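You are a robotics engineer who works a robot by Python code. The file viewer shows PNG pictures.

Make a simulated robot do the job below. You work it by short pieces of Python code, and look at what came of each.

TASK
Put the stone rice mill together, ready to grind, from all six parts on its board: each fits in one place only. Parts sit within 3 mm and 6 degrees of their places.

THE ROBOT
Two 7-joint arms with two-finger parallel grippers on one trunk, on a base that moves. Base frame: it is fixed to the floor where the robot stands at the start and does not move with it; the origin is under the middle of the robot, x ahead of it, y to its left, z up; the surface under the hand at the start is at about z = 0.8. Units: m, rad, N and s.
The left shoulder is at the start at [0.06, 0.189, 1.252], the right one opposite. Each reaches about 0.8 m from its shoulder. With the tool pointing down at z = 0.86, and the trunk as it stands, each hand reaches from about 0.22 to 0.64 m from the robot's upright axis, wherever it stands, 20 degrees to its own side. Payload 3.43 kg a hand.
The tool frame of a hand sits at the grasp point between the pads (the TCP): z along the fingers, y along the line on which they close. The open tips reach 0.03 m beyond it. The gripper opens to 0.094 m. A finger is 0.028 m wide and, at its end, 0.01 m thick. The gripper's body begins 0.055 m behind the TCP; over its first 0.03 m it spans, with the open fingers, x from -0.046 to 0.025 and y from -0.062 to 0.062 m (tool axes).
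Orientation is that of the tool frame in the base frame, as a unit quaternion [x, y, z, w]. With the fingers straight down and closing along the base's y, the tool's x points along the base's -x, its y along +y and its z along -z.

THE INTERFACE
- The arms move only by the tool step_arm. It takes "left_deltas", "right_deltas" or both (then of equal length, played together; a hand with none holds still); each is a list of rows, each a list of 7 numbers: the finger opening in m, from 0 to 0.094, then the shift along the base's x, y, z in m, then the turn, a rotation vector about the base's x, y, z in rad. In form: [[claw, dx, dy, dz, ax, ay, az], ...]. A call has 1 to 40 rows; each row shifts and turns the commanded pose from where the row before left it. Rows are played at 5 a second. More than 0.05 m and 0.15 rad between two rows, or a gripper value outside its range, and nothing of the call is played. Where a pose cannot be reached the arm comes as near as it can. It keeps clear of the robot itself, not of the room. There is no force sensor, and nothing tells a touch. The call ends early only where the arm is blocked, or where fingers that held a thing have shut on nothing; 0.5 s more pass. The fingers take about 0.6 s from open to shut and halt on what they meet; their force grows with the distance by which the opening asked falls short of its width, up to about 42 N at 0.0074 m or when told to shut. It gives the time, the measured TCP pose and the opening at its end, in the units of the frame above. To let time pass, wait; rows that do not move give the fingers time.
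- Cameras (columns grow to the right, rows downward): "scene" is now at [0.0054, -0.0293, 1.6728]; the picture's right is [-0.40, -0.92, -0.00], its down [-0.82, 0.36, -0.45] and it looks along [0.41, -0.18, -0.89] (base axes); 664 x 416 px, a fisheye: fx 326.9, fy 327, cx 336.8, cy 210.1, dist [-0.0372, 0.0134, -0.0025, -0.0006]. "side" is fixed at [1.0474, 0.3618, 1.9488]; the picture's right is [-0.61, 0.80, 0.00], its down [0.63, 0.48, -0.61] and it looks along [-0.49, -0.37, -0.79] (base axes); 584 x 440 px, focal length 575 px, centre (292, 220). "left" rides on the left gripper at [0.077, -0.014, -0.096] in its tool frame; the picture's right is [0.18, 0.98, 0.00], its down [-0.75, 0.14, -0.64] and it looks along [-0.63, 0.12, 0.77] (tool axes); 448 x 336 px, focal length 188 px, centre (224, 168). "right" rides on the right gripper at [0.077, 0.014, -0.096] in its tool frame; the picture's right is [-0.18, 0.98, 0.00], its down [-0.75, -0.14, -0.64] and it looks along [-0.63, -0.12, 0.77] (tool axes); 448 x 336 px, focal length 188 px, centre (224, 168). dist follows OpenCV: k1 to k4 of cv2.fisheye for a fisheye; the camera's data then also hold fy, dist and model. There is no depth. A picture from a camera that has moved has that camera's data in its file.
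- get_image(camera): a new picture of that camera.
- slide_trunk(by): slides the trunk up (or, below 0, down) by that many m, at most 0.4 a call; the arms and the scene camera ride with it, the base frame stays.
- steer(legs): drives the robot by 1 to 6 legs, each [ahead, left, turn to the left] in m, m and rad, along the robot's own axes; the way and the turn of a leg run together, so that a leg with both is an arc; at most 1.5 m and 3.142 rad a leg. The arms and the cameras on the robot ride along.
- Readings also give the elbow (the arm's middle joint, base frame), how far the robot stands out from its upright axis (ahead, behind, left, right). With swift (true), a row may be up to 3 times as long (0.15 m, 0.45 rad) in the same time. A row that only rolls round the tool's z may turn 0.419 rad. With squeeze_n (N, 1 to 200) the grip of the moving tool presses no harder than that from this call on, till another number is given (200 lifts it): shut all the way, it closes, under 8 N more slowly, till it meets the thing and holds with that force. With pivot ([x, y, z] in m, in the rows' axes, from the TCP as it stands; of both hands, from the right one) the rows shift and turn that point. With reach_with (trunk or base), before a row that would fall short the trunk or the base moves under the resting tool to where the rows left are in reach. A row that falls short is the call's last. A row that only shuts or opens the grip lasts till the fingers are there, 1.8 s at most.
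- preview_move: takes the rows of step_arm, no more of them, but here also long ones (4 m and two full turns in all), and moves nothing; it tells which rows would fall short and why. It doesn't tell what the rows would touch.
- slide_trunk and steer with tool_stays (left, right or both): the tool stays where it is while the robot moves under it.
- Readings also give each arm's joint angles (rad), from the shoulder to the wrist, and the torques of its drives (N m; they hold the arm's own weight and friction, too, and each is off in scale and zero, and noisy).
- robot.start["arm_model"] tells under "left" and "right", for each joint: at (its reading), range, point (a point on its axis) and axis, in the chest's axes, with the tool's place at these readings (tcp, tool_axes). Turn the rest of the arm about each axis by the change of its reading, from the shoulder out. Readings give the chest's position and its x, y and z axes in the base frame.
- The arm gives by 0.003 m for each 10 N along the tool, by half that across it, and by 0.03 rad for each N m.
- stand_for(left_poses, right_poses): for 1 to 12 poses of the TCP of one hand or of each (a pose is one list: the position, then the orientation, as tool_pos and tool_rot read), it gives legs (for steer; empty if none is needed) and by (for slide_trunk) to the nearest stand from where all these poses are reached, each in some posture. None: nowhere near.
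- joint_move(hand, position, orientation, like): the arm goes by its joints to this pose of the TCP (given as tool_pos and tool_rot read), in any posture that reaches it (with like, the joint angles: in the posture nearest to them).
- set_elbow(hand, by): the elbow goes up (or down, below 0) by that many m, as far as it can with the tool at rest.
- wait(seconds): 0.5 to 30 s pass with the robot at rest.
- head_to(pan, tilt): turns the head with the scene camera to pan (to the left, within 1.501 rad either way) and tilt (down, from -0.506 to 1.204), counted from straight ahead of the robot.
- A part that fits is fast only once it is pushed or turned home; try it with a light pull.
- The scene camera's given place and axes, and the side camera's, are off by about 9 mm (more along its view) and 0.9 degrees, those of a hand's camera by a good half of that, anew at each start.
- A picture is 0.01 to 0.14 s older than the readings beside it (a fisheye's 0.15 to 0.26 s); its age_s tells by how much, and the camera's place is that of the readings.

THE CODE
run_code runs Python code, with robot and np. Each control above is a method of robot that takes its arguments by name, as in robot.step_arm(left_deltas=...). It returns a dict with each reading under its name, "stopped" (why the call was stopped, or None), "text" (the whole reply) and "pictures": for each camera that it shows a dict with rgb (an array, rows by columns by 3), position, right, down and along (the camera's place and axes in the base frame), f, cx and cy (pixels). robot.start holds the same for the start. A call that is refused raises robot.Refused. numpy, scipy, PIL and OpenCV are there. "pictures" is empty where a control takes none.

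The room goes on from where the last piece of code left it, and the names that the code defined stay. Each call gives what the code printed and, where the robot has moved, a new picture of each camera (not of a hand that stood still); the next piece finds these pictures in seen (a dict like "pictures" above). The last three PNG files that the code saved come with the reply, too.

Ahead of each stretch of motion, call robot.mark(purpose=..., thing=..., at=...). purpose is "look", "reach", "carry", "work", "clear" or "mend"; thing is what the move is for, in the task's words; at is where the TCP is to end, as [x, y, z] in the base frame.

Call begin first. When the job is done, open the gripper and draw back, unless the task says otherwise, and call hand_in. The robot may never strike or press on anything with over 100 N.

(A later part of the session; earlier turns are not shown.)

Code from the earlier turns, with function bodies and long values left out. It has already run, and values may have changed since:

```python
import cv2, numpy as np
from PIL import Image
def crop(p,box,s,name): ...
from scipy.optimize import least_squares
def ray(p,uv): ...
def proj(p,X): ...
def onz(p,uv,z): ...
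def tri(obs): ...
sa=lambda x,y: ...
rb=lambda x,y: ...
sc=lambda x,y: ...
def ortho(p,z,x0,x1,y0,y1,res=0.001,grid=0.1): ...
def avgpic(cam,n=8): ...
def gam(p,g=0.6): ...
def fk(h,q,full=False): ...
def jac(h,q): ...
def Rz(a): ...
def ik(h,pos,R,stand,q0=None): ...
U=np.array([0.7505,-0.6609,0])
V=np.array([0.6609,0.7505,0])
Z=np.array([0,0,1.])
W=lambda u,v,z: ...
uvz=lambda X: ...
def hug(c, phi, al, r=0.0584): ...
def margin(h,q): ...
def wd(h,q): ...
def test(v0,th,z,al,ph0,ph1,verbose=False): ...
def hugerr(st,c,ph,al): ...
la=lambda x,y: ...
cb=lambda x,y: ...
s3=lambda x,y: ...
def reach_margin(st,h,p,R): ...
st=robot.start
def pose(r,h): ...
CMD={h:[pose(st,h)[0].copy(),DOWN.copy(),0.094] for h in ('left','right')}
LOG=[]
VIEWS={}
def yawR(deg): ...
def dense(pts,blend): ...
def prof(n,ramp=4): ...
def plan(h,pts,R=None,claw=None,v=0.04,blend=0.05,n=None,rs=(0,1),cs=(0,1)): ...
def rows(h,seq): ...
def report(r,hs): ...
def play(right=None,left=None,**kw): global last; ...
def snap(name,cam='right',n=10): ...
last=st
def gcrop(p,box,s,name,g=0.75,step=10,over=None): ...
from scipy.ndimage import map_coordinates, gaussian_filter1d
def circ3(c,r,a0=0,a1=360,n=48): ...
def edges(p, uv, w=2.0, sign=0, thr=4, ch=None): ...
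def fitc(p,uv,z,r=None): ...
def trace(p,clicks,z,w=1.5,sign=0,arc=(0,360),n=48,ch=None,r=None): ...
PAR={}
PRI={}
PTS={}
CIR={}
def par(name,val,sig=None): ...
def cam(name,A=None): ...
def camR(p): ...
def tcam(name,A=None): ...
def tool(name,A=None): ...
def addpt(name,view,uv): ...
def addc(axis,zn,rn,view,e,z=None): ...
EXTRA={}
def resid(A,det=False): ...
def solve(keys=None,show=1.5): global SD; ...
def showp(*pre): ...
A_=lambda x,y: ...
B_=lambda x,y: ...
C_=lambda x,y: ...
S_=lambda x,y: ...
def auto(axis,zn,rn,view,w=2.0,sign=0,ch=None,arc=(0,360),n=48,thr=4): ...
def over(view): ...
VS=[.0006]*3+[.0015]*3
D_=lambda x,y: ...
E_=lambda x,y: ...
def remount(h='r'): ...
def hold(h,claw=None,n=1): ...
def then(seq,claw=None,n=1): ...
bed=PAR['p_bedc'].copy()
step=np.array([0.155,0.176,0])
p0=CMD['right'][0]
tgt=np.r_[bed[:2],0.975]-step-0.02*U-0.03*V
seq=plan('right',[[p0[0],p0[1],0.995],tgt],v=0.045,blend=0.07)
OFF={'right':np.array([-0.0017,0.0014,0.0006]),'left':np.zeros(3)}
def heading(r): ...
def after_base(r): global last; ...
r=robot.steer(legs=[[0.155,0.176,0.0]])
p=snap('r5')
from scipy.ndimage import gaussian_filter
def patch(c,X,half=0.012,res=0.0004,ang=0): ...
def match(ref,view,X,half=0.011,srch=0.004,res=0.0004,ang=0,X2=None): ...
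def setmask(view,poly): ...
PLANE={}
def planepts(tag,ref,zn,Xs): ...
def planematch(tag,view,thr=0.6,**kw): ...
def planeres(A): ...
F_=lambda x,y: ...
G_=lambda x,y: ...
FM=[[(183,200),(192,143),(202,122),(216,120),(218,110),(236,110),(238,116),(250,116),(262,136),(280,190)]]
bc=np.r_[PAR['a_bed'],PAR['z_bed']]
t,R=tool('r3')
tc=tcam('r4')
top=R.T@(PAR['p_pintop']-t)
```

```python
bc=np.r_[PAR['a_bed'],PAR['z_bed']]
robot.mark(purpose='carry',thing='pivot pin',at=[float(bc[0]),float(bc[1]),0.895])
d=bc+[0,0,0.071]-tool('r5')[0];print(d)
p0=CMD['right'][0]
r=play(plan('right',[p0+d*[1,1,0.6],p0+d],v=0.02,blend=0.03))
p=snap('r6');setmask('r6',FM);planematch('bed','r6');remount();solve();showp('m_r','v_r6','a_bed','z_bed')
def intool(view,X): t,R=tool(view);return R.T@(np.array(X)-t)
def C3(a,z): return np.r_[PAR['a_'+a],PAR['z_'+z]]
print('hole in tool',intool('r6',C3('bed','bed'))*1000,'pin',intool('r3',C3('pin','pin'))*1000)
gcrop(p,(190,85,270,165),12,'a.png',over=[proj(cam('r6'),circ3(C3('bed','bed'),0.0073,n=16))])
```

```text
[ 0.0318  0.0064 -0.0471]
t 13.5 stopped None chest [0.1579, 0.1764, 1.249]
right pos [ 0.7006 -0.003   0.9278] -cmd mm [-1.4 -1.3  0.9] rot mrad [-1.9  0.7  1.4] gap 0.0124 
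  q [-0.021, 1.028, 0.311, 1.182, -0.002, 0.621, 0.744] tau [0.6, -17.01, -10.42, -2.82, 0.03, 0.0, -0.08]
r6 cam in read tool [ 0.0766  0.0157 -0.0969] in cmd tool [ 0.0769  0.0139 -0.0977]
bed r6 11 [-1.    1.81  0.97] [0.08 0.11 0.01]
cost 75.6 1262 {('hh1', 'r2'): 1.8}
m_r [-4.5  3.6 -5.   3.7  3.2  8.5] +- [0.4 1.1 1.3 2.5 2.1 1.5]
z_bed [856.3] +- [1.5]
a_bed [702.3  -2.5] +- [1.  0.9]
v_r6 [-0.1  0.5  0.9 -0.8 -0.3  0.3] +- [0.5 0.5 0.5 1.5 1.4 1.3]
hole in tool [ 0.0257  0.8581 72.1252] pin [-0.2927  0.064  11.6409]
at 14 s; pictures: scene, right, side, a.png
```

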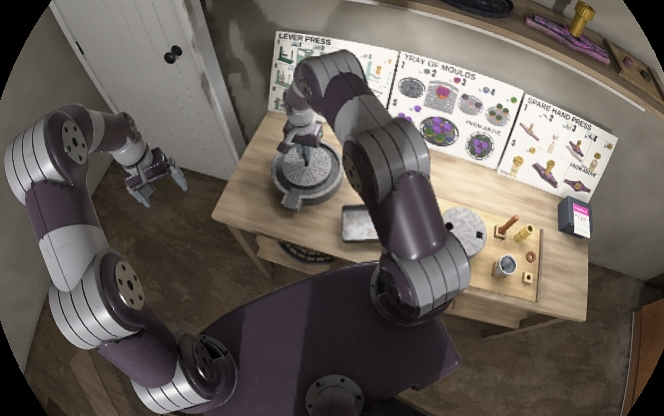

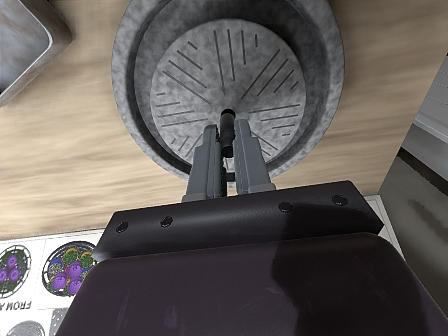

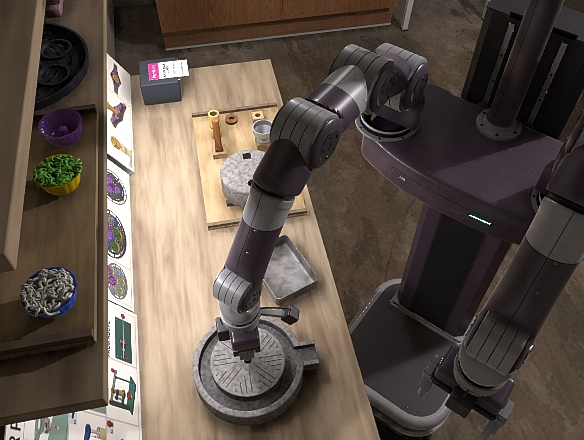

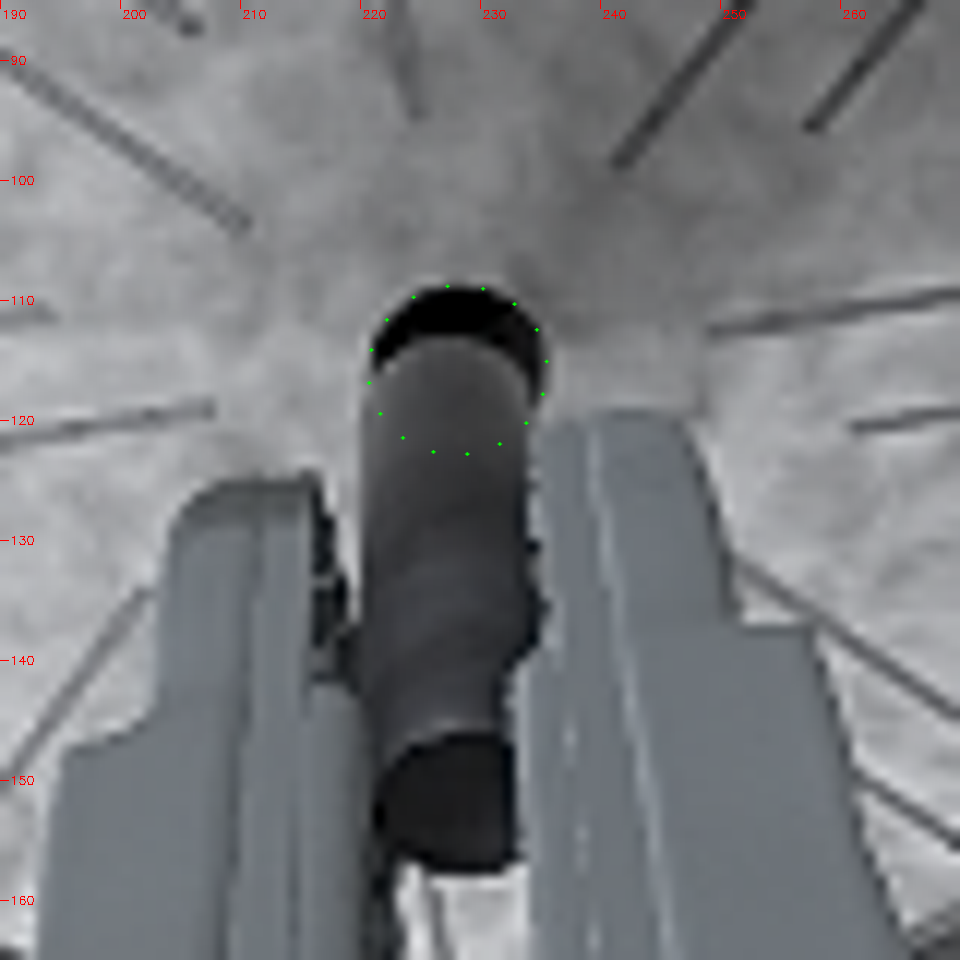

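```python
def greg(h,q):
    T,A,p,a=fk(h,q,True); pts=[(p[2],2),(p[3],3),(p[5],5),(p[6],6),(T,7)]
    Y=np.zeros((7,len(pts)))
    for k,(x,n) in enumerate(pts):
        for i in range(n): Y[i,k]=np.cross(a[i],x-p[i])[2]*9.81
    return Y
FREE=[(h,l[0][h+'_joint angles'],l[0][h+'_joint torques']) for l in LOG for h in ('right',)]+[(h,st[h+'_joint angles'],st[h+'_joint torques']) for h in CMD]
def fitg():
    global GM
    Y=np.vstack([greg(h,q) for h,q,t in FREE if h=='right']);T=np.concatenate([t for h,q,t in FREE if h=='right'])
    GM=np.linalg.solve(Y.T@Y+0.05*np.eye(5),Y.T@T+0.05*np.array([2,2,1,1,.3]));print(GM,(T-Y@GM).reshape(-1,7).std(0))
fitg()
def tres(r,h): q=r[h+'_joint angles'];return np.array(r[h+'_joint torques'])-greg(h,q)@GM
REF={}
def force(r,h='right',at=0.03):
    q=r[h+'_joint angles'];T,A,p,a=fk(h,q,True);J=np.cross(a,T+A[:,2]*at-p);w=1/np.array([.4,.4,.3,.3,.1,.1,.1])
    F=-np.linalg.lstsq(J*w[:,None],(tres(r,h)-REF[h])*w,rcond=None)[0]
    F=Rz(heading(r))@F; print(h,'force on tool (u,v,z)',uvz(F).round(1)); return F
REF['right']=tres(last,'right')
robot.mark(purpose='carry',thing='pivot pin',at=[0.7023,-0.0025,0.90])
p0=CMD['right'][0];d=CMD['right'][1]@[0.0002,0.001,0]
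r=play(plan('right',[p0+d-0.004*Z,p0+d-0.018*Z],v=0.006,blend=0.003));force(r)
p=snap('r7');setmask('r7',FM);planematch('bed','r7');solve(['v_r7'])
print('hole in tool',intool('r7',C3('bed','bed'))*1000)
gcrop(p,(190,85,270,165),12,'a.png',over=[proj(cam('r7'),circ3(C3('bed','bed'),0.0073,n=16))])
```

```text
[0.3244 2.7578 0.8128 0.7832 0.0797] [0.2407 0.4708 0.3309 0.2845 0.0389 0.0424 0.0356]
t 14.9 stopped None chest [0.1581, 0.1764, 1.249]
right pos [ 0.7014 -0.0018  0.9094] -cmd mm [-1.1 -0.9  0.5] rot mrad [0.  0.  1.4] gap 0.0124 
  q [-0.023, 1.075, 0.314, 1.15, 0.0, 0.602, 0.744] tau [0.7, -17.08, -10.12, -2.68, -0.01, 0.09, -0.05]
right force on tool (u,v,z) [ 0.1  0.4 -0.1]
r7 cam in read tool [ 0.0758  0.0154 -0.0956] in cmd tool [ 0.076   0.0138 -0.0961]
bed r7 8 [0.23 0.53 0.97] [0.29 0.22 0.01]
cost 78.7 1284 {('hh1', 'r2'): 1.8}
hole in tool [-0.3133  0.0208 54.1111]
at 15 s; pictures: scene, right, side, a.png
```

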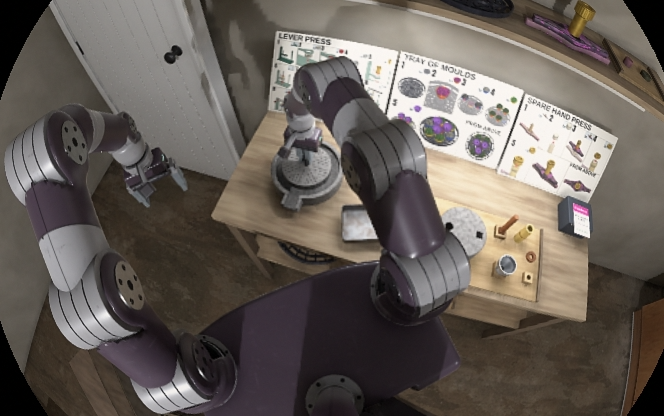

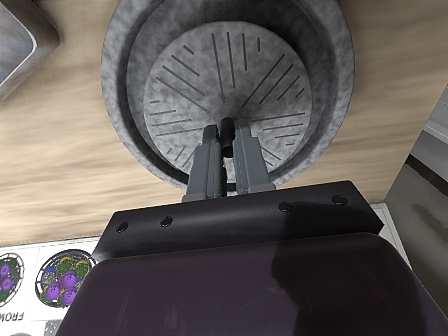

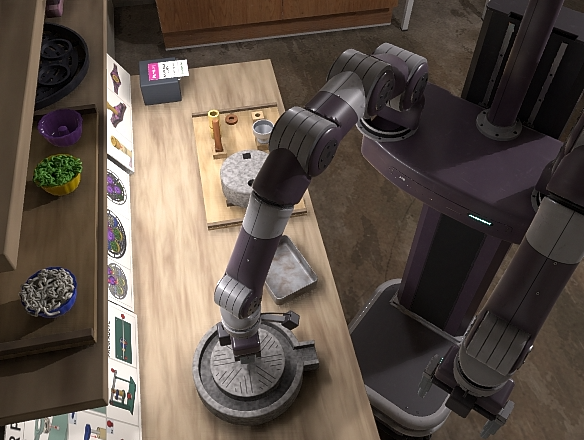

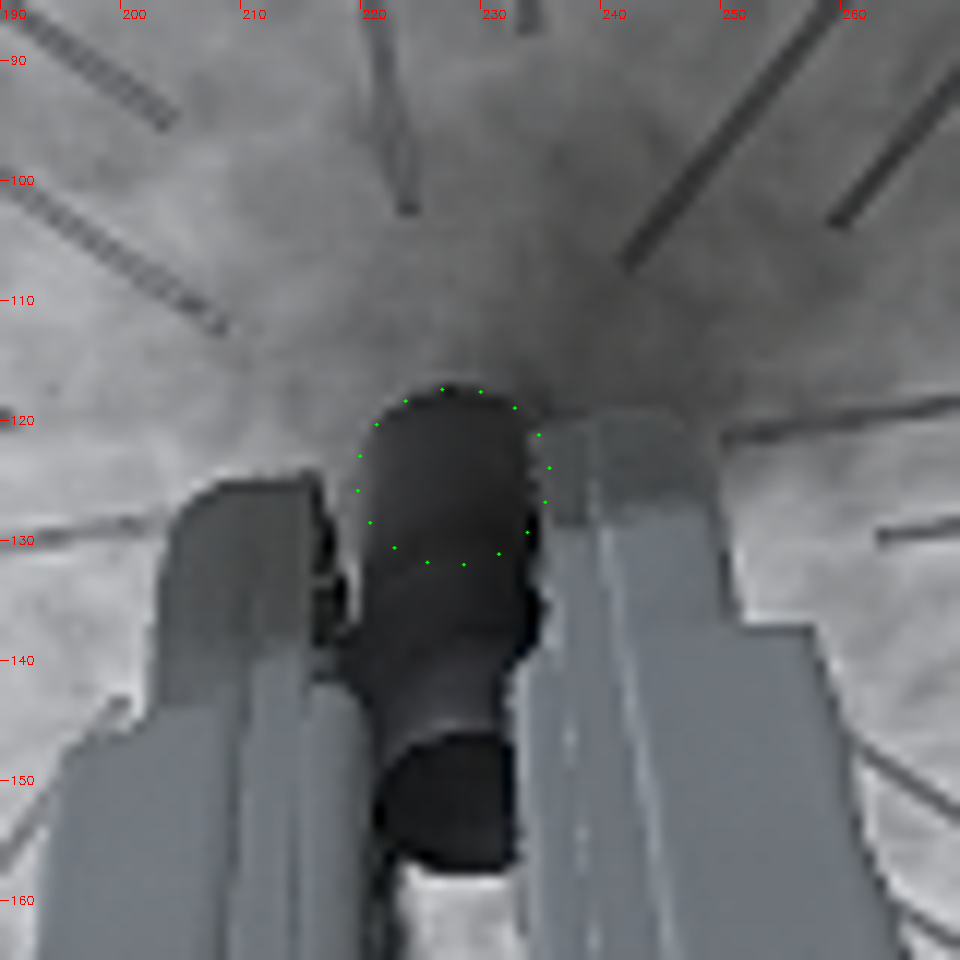

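```python
FREE+=[('right',last['right_joint angles'],last['right_joint torques'])]
def down(dz,h='right',lat=np.zeros(3),n=2):
    r=play(**{h:plan(h,[CMD[h][0]-dz*Z+lat],n=n)}); return r,force(r,h)
robot.mark(purpose='work',thing='pivot pin',at=[0.7023,-0.0025,0.893])
tot=0
for dz in (0.008,0.007,0.006):
    r,F=down(dz);tot+=dz
    if F[2]>6 or r['stopped']: break
p=snap('r8');setmask('r8',FM);planematch('bed','r8');solve(['v_r8'])
print(tot,'hole in tool',intool('r8',C3('bed','bed'))*1000)
gcrop(p,(190,85,270,165),12,'a.png')
```

```text
t 15.5 stopped None chest [0.1581, 0.1764, 1.249]
right pos [ 0.7021 -0.002   0.899 ] -cmd mm [-0.4 -1.1 -1.9] rot mrad [-1.9  0.7  1.4] gap 0.0124 
  q [-0.023, 1.1, 0.312, 1.133, -0.002, 0.595, 0.744] tau [0.82, -17.34, -10.19, -2.62, -0.01, 0.04, 0.03]
right force on tool (u,v,z) [-0.1  0.4 -0.2]
t 16.1 stopped None chest [0.1579, 0.1765, 1.2491]
right pos [ 0.7021 -0.0012  0.8943] -cmd mm [-0.4 -0.3  0.4] rot mrad [0.7 1.9 1.4] gap 0.0124 
  q [-0.023, 1.117, 0.312, 1.119, 0.0, 0.593, 0.744] tau [1.37, -14.8, -9.25, -2.39, -0.14, -0.22, 0.01]
right force on tool (u,v,z) [-1.8  0.3  5.1]
t 16.8 stopped None chest [0.1545, 0.1771, 1.2498]
right pos [ 0.7021 -0.0012  0.8942] -cmd mm [-0.4 -0.3  6.3] rot mrad [-1.9  0.7  1.4] gap 0.0124 
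  q [-0.021, 1.127, 0.307, 1.108, 0.0, 0.6, 0.744] tau [0.26, -9.44, -6.1, -0.86, -0.08, -0.6, 0.01]
right force on tool (u,v,z) [-2.1 -1.7 17.1]
r8 cam in read tool [ 0.0757  0.0142 -0.0982] in cmd tool [ 0.0759  0.0138 -0.1044]
bed r8 8 [0.95 0.22 0.97] [0.11 0.13 0.01]
cost 80.6 1306 {('hh1', 'r2'): 1.8}
0.020999999999999998 hole in tool [-0.2855  0.0563 39.8023]
at 17 s; pictures: scene, right, side, a.png
```

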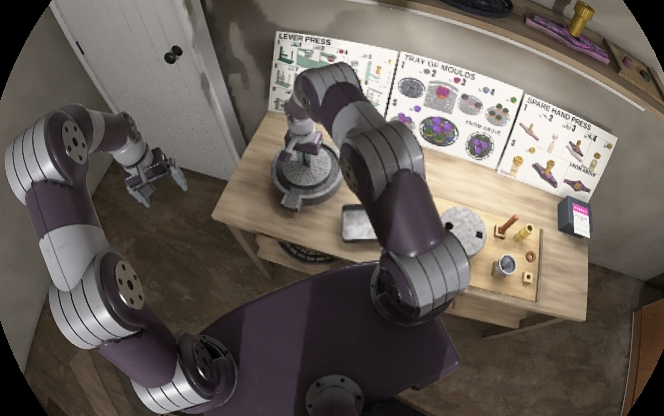

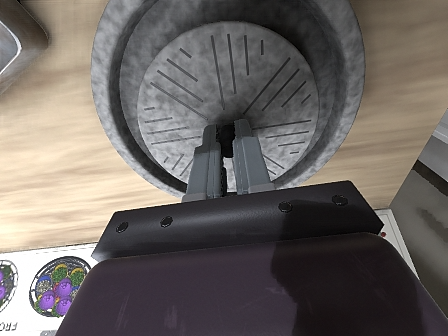

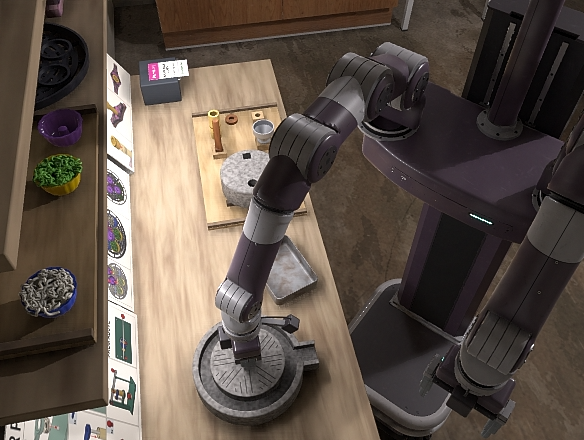

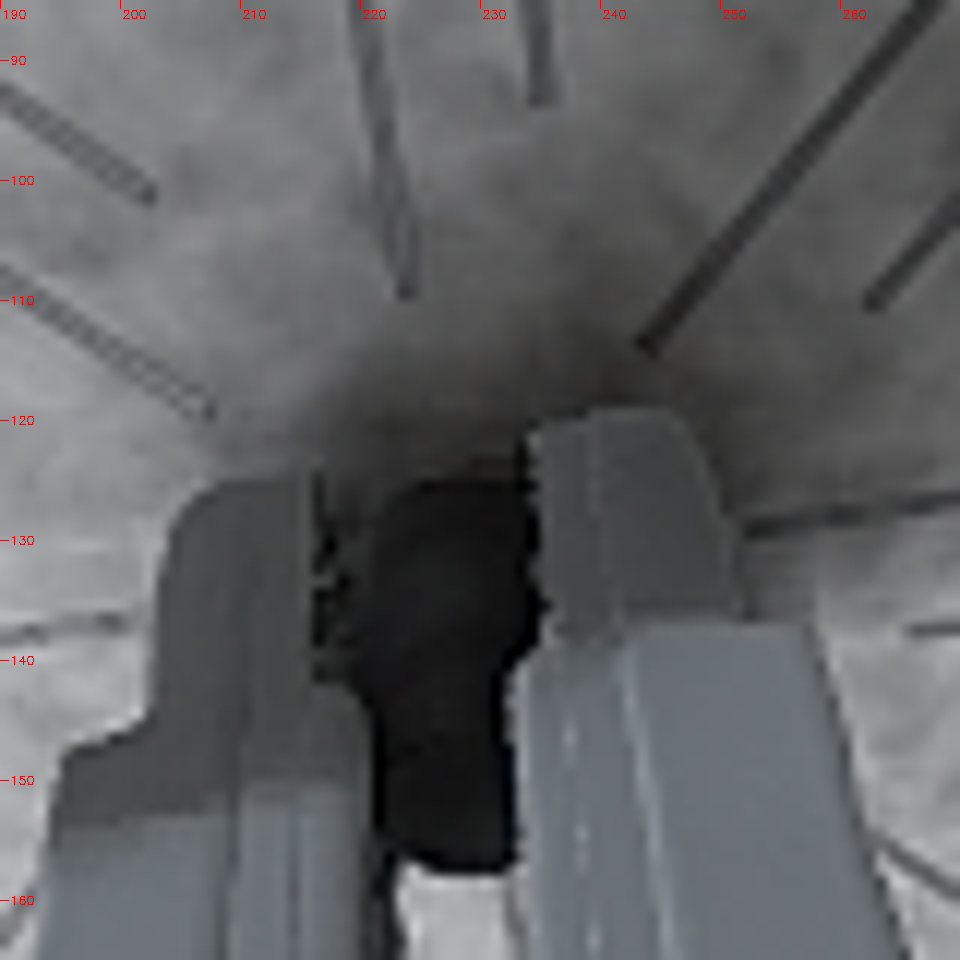

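```python
def look(name,tag='bed',mask=None,ax=('bed','bed')):
    p=snap(name);setmask(name,FM if mask is None else mask);planematch(tag,name);PRI['v_'+name]=(np.zeros(6),np.array([.001]*3+[.002]*3));solve(['v_'+name],show=9)
    x=intool(name,C3(*ax));print(name,'target in tool',(x*1000).round(1));return x
r,F=down(0.005);look('r9')
r,F=down(-0.0155,n=3);look('r10')
gcrop(VIEWS['r10'],(190,85,270,165),12,'a.png',g=0.5)
```

```text
t 17.4 stopped None chest [0.1537, 0.1776, 1.2489]
right pos [ 0.7023 -0.0011  0.8941] -cmd mm [-0.2 -0.2 11.2] rot mrad [-1.2  2.6  1.4] gap 0.0124 
  q [-0.023, 1.136, 0.302, 1.098, -0.002, 0.607, 0.745] tau [0.11, -6.09, -3.55, -0.37, 0.01, -1.04, 0.01]
right force on tool (u,v,z) [-3.2 -3.4 26. ]
r9 cam in read tool [ 0.0759  0.0143 -0.098 ] in cmd tool [ 0.0758  0.0142 -0.1093]
bed r9 8 [0.91 0.23 0.97] [0.11 0.11 0.01]
cost 81.8 1328 {}
r9 target in tool [-0.2 -0.1 39.7]
t 18.5 stopped None chest [0.1573, 0.1761, 1.2495]
right pos [ 0.7017 -0.0026  0.8986] -cmd mm [-0.8 -1.7  0.2] rot mrad [-1.9  0.7  1.4] gap 0.0124 
  q [-0.023, 1.105, 0.314, 1.126, -0.002, 0.593, 0.744] tau [0.39, -15.85, -10.39, -2.85, -0.06, 0.16, -0.04]
right force on tool (u,v,z) [0.1 0.3 0.8]
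r10 cam in read tool [ 0.0767  0.0158 -0.0963] in cmd tool [ 0.0762  0.0141 -0.0964]
bed r10 8 [0.3  1.07 0.97] [0.07 0.09 0.01]
cost 83.8 1350 {}
r10 target in tool [-0.   0.3 42.8]
at 18 s; pictures: scene, right, side, a.png
```

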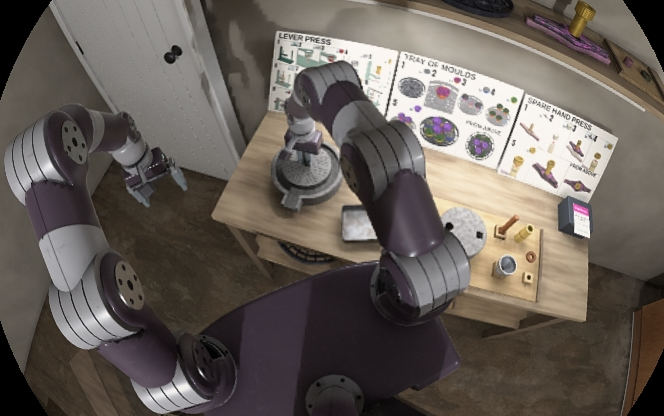

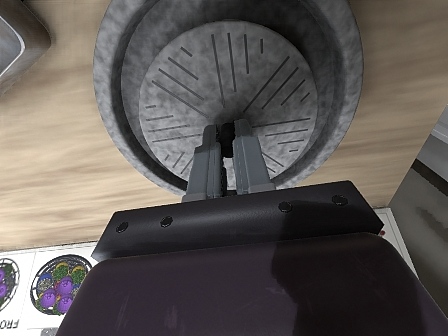

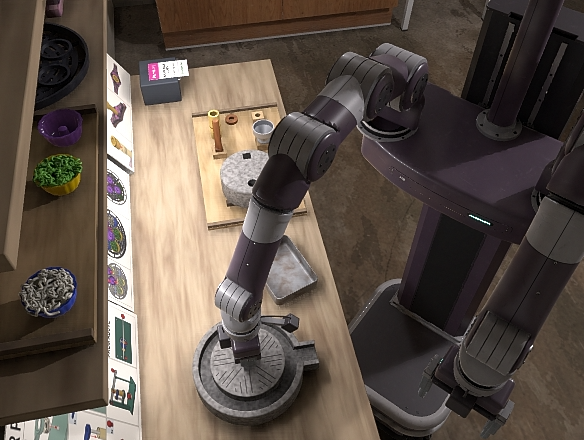

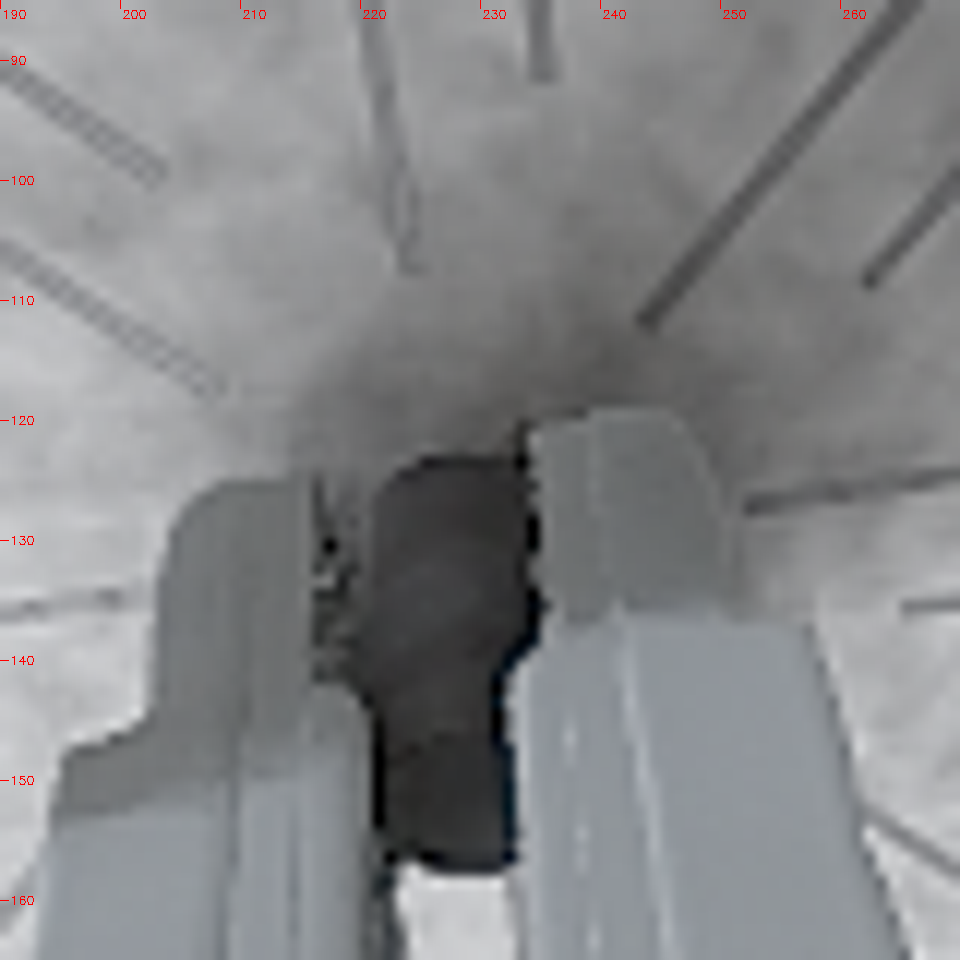

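```python
robot.mark(purpose='work',thing='pivot pin',at=[0.7023,-0.0025,0.895])
p0=CMD['right'][0].copy()+CMD['right'][1]@[0.0002,0.0002,0]
def chain(h,*steps):
    save=list(CMD[h]);seq=[]
    for s in steps:
        part=plan(h,**s) if isinstance(s,dict) else hold(h,*s)
        seq+=part;CMD[h]=[part[-1][0].copy(),part[-1][1].copy(),part[-1][2]]
    CMD[h]=save;return seq
at=lambda z:np.r_[p0[:2],z]
r=play(chain('right',dict(pts=[at(0.926)],n=4),dict(pts=[at(0.912)],n=4),dict(pts=[at(0.8945)],n=3)));F=force(r)
x=look('r11')
if x[2]<0.041 and not r['stopped']:
    r,F=down(0.020,n=4);look('r12')
```

```text
t 20.9 stopped None chest [0.1574, 0.1759, 1.2497]
right pos [ 0.7025 -0.0024  0.8965] -cmd mm [ 0.  -1.8  2. ] rot mrad [-1.9  0.7  1.4] gap 0.0124 
  q [-0.024, 1.115, 0.314, 1.115, -0.003, 0.595, 0.747] tau [-0.49, -16.92, -10.04, -2.14, 0.03, -0.03, 0.05]
right force on tool (u,v,z) [ 0.8 -0.7  0.9]
r11 cam in read tool [ 0.0775  0.0155 -0.0961] in cmd tool [ 0.0764  0.0142 -0.098 ]
bed r11 8 [0.09 1.05 0.97] [0.04 0.06 0.01]
cost 85.3 1372 {}
r11 target in tool [-0.1 -0.2 40.4]
t 21.9 stopped None chest [0.153, 0.1763, 1.2489]
right pos [ 0.7022 -0.0012  0.8909] -cmd mm [-0.3 -0.6 16.4] rot mrad [-5.9 -4.2  1.4] gap 0.0128 
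  q [-0.023, 1.15, 0.304, 1.08, -0.009, 0.606, 0.752] tau [-1.66, -1.53, 0.38, 2.22, 0.39, -1.29, 0.0]
right force on tool (u,v,z) [-1.5 -6.1 37.4]
r12 cam in read tool [ 0.0742  0.0153 -0.0971] in cmd tool [ 0.0747  0.0148 -0.113 ]
bed r12 8 [1.01 0.18 0.97] [0.28 0.11 0.01]
cost 88.7 1394 {}
r12 target in tool [ 0.8 -0.7 36.7]
at 22 s; pictures: scene, right, side
```

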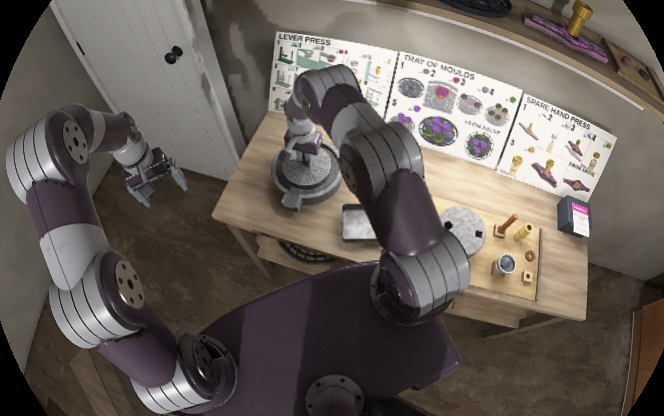

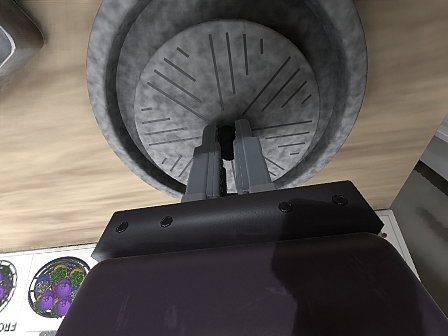

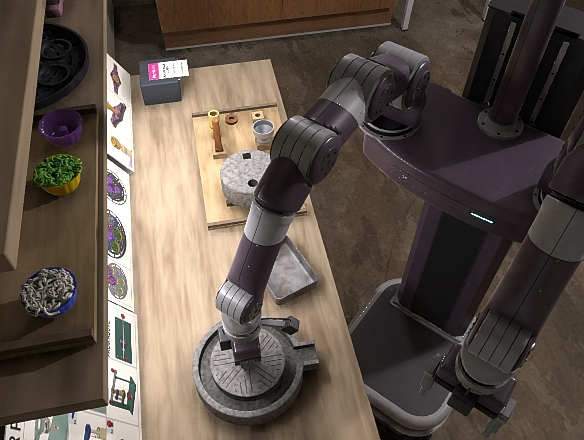

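```python
def multi(views,box,s,name,g=0.5):
    ims=[]
    for v in views:
        gcrop(VIEWS[v],box,s,'/tmp/t.jpg',g=g); ims.append(np.array(Image.open('/tmp/t.jpg')))
    Image.fromarray(np.hstack(ims)).save(name)
multi(['r9','r11','r12'],(208,112,248,172),12,'a.png')
for v in ('r9','r11','r12'): print(v,VIEWS[v]['rgbf'][152:165,227:230].mean((1,2)).round(0))
tc=tcam('r12')
for z in (0.0116,0.0086): print(z,proj(tc,circ3([-.0002,0,z],0.0056))[:,1].max())
```

```text
r9 [ 11.  12.  13.  14.  10.   9. 153. 155. 157. 158. 163. 161. 162.]
r11 [  9.  10.  11.  12.   8.   9. 151. 153. 154. 155. 160. 157. 161.]
r12 [ 12.  12.  13.  13.  14.  15.  15.   4.  50. 179. 163. 163. 164.]
0.0116 157.67355740767297
0.0086 160.08640256560463
at 22 s; pictures: a.png
```

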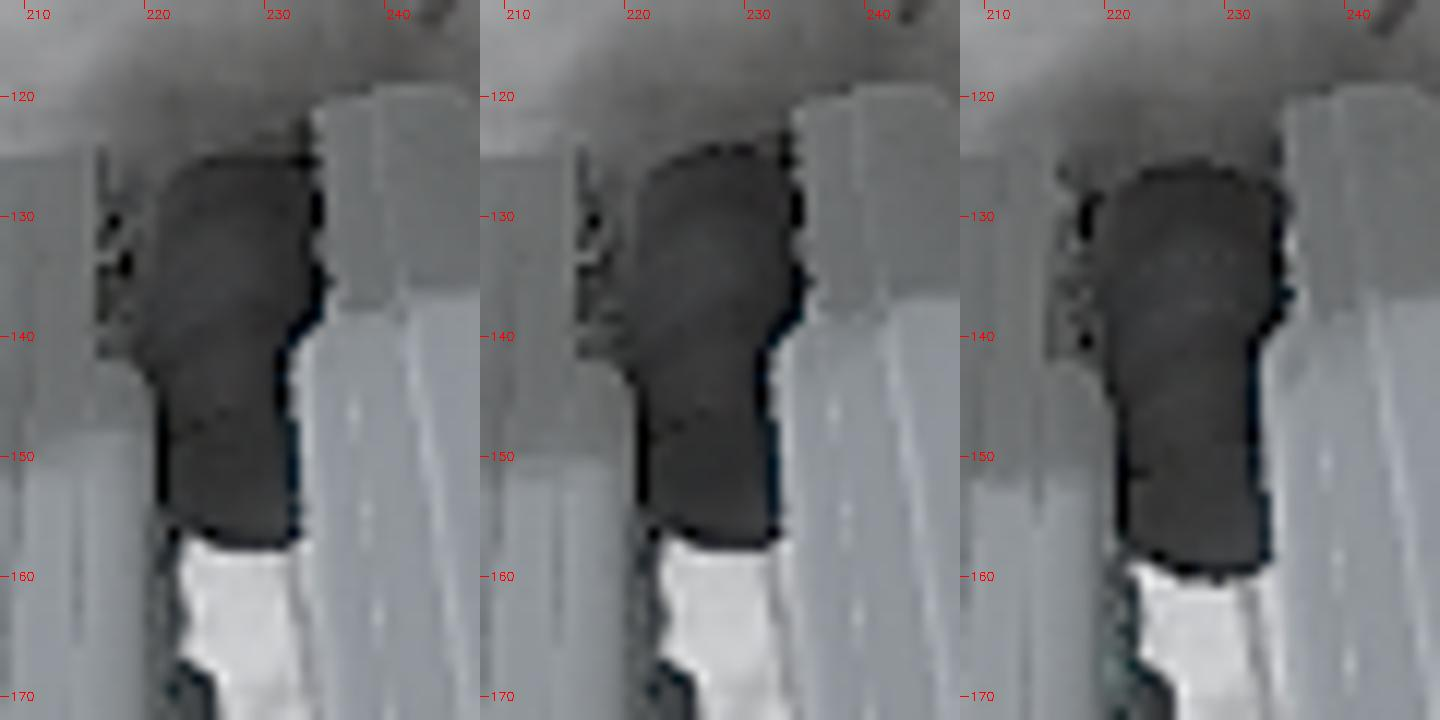

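```python
r,F=down(-0.0205,n=4);look('r13')
print(VIEWS['r13']['rgbf'][152:165,227:230].mean((1,2)).round(0))
```

```text
t 23.1 stopped None chest [0.1593, 0.1755, 1.2477]
right pos [ 0.7018 -0.0022  0.8969] -cmd mm [-0.7 -1.6  1.9] rot mrad [-5.2 -2.3 -1.2] gap 0.013 
  q [-0.024, 1.112, 0.318, 1.117, -0.009, 0.59, 0.754] tau [-0.48, -16.2, -9.43, -2.2, 0.23, 0.42, 0.01]
right force on tool (u,v,z) [ 2.5 -0.2  0.4]
r13 cam in read tool [ 0.0761  0.0161 -0.0963] in cmd tool [ 0.076   0.0148 -0.0978]
bed r13 8 [0.52 0.88 0.97] [0.26 0.19 0.01]
cost 91.3 1416 {}
r13 target in tool [ 0.8 -0.5 40.1]
[ 12.  12.  12.  13.  13.  14.  16.  12.   8. 146. 177. 162. 170.]
at 23 s; pictures: scene, right, side
```

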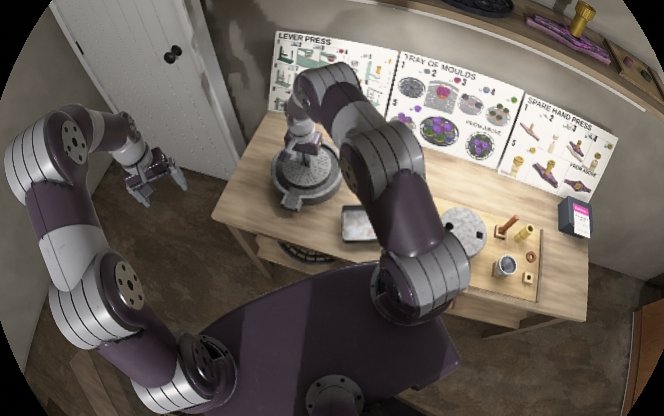

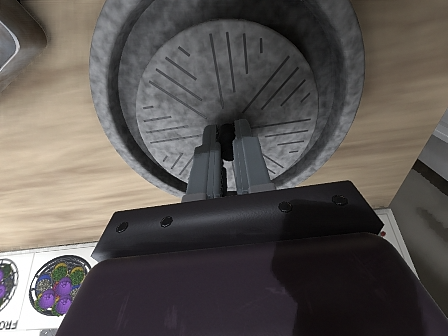

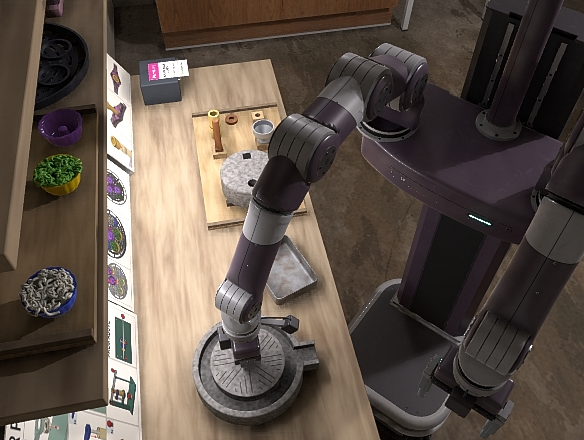

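```python
# board height from the washer's lower edge
for v in ('r1','r2'):
    c=cam(v); best=[]
    e=edges(c,proj(c,circ3(np.r_[PAR['a_washer'],0.807],PAR['r_wo'][0],90,190,20)),2,1)
    s=least_squares(lambda z:(np.linalg.norm(onz(c,e,z[0])[:,:2]-PAR['a_washer'],axis=1)-PAR['r_wo'][0])*1000,[0.807],loss='soft_l1',f_scale=.2);print(v,s.x,PAR['z_washer'])
wa=C3('washer','washer')
robot.mark(purpose='work',thing='pivot pin',at=[0.7023,-0.0025,0.892])
r,F=down(0.005)
robot.mark(purpose='clear',thing='pivot pin',at=[0.7023,-0.0025,0.892])
r=play(hold('right',0.034)); 
snap('r14');setmask('r14',[[(168,200),(178,143),(188,122),(216,120),(218,110),(236,110),(238,112),(268,112),(280,134),(300,190)]]);planematch('bed','r14')
robot.mark(purpose='reach',thing='washer',at=[float(wa[0]),float(wa[1]),0.838])
OFF['right']=np.array([-0.0006,-0.001,0.0007])
p0=CMD['right'][0];t=wa-OFF['right']
seq=plan('right',[[p0[0],p0[1],0.99],W(0.43,-0.1,1.0),[t[0],t[1],0.99],[t[0],t[1],0.865]],yawR(30),0.054,v=0.048,blend=[0.06,0.15,0.05],rs=(0.06,0.85),cs=(0.05,0.5))
print(len(seq),robot.preview_move(right_deltas=rows('right',seq))['text'])
r=play(seq);p=snap('r15')
auto('washer','washer','wi','r15',ch=(1,0,0),w=3);auto('washer','washer','wo','r15',ch=(-1,1.3,0),arc=(-55,115),w=3)
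gcrop(p,(130,70,400,210),5,'a.png',over=over('r15'));gcrop(VIEWS['r14'],(190,100,270,180),10,'b.png')
```

```text
r1 [0.8071] [0.8136]
r2 [0.8062] [0.8136]
t 23.8 stopped None chest [0.1592, 0.1754, 1.2479]
right pos [ 0.7024 -0.0024  0.8923] -cmd mm [-0.1 -1.8  2.3] rot mrad [-4.4 -0.5  3.3] gap 0.013 
  q [-0.024, 1.124, 0.318, 1.108, -0.009, 0.588, 0.754] tau [-1.31, -15.57, -9.26, -1.65, 0.3, 0.3, 0.03]
right force on tool (u,v,z) [ 2.9 -1.3  2. ]
t 24.3 stopped None chest [0.1591, 0.176, 1.2478]
right pos [ 0.7008 -0.0009  0.8917] -cmd mm [-1.7 -0.3  1.7] rot mrad [-4.4 -0.5  3.3] gap 0.0337 
  q [-0.026, 1.126, 0.319, 1.108, -0.01, 0.586, 0.756] tau [0.7, -16.28, -10.58, -2.63, 0.11, 0.05, -0.07]
r14 cam in read tool [ 0.0763  0.0166 -0.0956] in cmd tool [ 0.0777  0.0153 -0.097 ]
bed r14 6 [0.26 1.33 0.97] [0.06 0.09 0.01]
23 every row is in reach
t 30.0 stopped None chest [0.1555, 0.1738, 1.249]
right pos [ 0.146  -0.5233  0.8658] -cmd mm [-1.9 -0.7  0.8] rot mrad [-3.9 -1.   2.2] gap 0.0538 
  q [1.705, 1.309, 0.248, 0.887, 0.003, 0.693, -2.236] tau [0.37, -17.13, -10.25, -2.62, 0.03, 0.02, 0.02]
r15 cam in read tool [ 0.0751  0.0144 -0.0962] in cmd tool [ 0.0771  0.0149 -0.097 ]
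washer wi r15 7 shift [ 1.1 -1.1] sd 0.31
numpy/_core/_methods.py:222: RuntimeWarning: Degrees of freedom <= 0 for slice
  ret = _var(a, axis=axis, dtype=dtype, out=out, ddof=ddof,
numpy/_core/_methods.py:180: RuntimeWarning: invalid value encountered in divide
  arrmean = um.true_divide(arrmean, div, out=arrmean,
numpy/_core/_methods.py:214: RuntimeWarning: invalid value encountered in scalar divide
  ret = ret.dtype.type(ret / rcount)
washer wo r15 0 shift [-147.3  523.6] sd nan
at 30 s; pictures: scene, right, side, a.png, b.png
```

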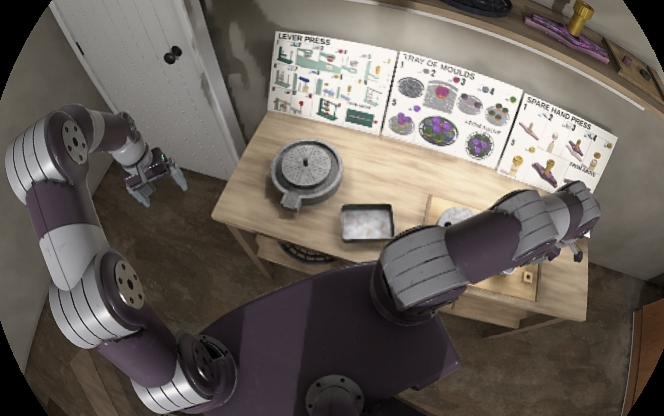

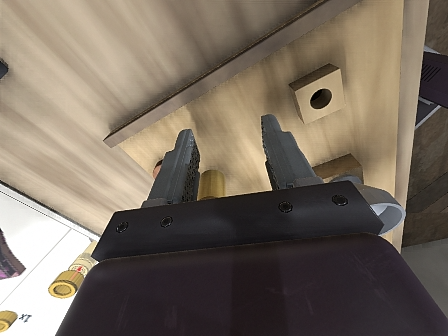

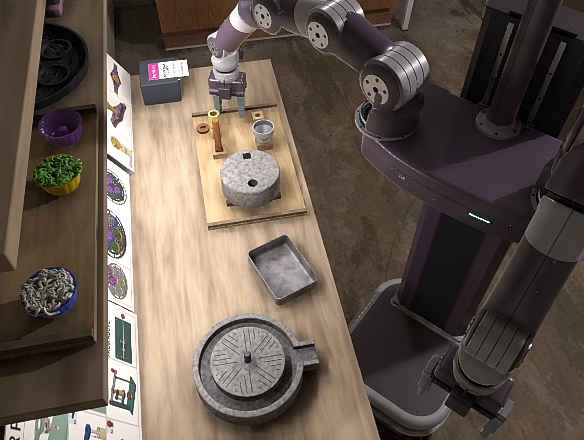

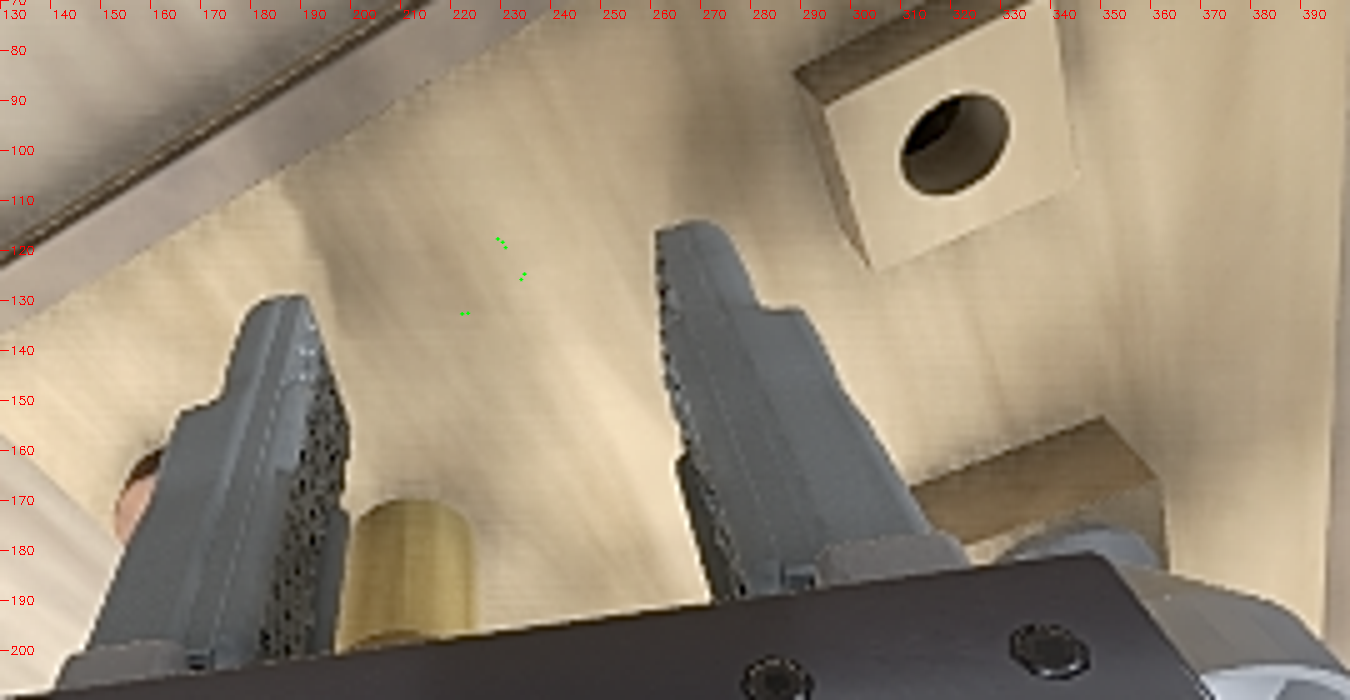

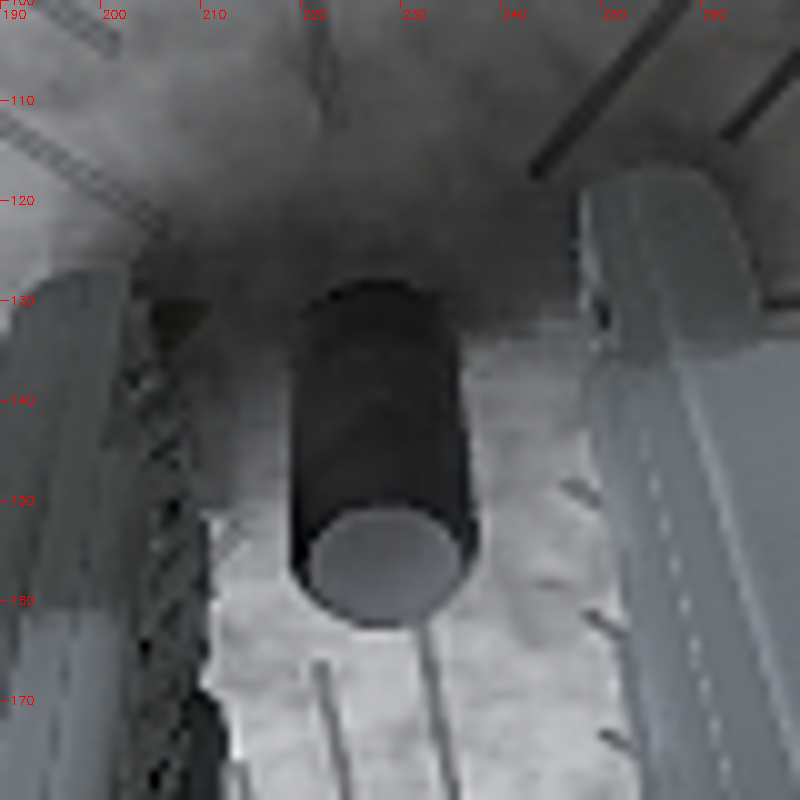

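```python
for k in [k for k in CIR if k[3]=='r15']: CIR.pop(k)
snap('s15','side',4);snap('c15','scene',4)
H_=lambda x,y:(130+x/5,70+y/5)
auto('pinh','hold','pinh','r15',w=3,sign=1)
addpt('nh1','r15',H_(1080,178));addpt('hh2','r15',H_(1103,416))
remount();solve();showp('m_','v_r15','a_','z_','tip')
multi(['s0','s15'],(185,95,250,165),11,'a.png',g=0.9)
multi(['c5','c15'],(420,185,570,310),5,'b.png',g=0.9)
```

```text
pinh pinh r15 48 shift [1.1 2. ] sd 0.1
cost 97.8 1492 {('hh1', 'r2'): 1.7}
m_r [-5.2  2.7 -5.6  3.4  5.   9.1] +- [0.4 1.  1.1 2.3 1.8 1.2]
m_l [0. 0. 0. 0. 0. 0.] +- [3. 3. 3. 5. 5. 5.]
m_s [ 1.3  3.2 17.1  3.5  7.3  4.6] +- [5.4 4.6 3.4 3.3 3.9 3. ]
m_c [ 1.8  3.5  0.3 -8.8  7.1  4.3] +- [6.1 6.6 4.  7.2 6.4 3.2]
z_washer [813.7] +- [1.5]
a_washer [ 146.6 -522.9] +- [0.7 0.5]
z_hop [872.8] +- [1.4]
a_hop [ 167.2 -386.9] +- [0.7 0.5]
z_slv [888.6] +- [1.6]
a_slv [ 220.7 -515.4] +- [0.7 0.5]
z_run0 [879.2] +- [1.4]
a_feed0 [ 344.4 -278.4] +- [0.7 0.6]
tip [14.5 30.2  0.5] +- [0.9 0.7 0.3]
z_pin [859.2] +- [1.6]
a_pin [  97.3 -465.6] +- [0.7 0.6]
z_hold [823.1] +- [1.5]
a_pinh [  97.  -465.4] +- [0.7 0.5]
z_bed [856.] +- [1.4]
a_bed [701.7  -1.5] +- [0.7 0.6]
v_r15 [-0.  -0.6 -0.4  0.5 -0.   0.1] +- [0.5 0.5 0.6 1.5 1.5 1.5]
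at 30 s; pictures: a.png, b.png
```

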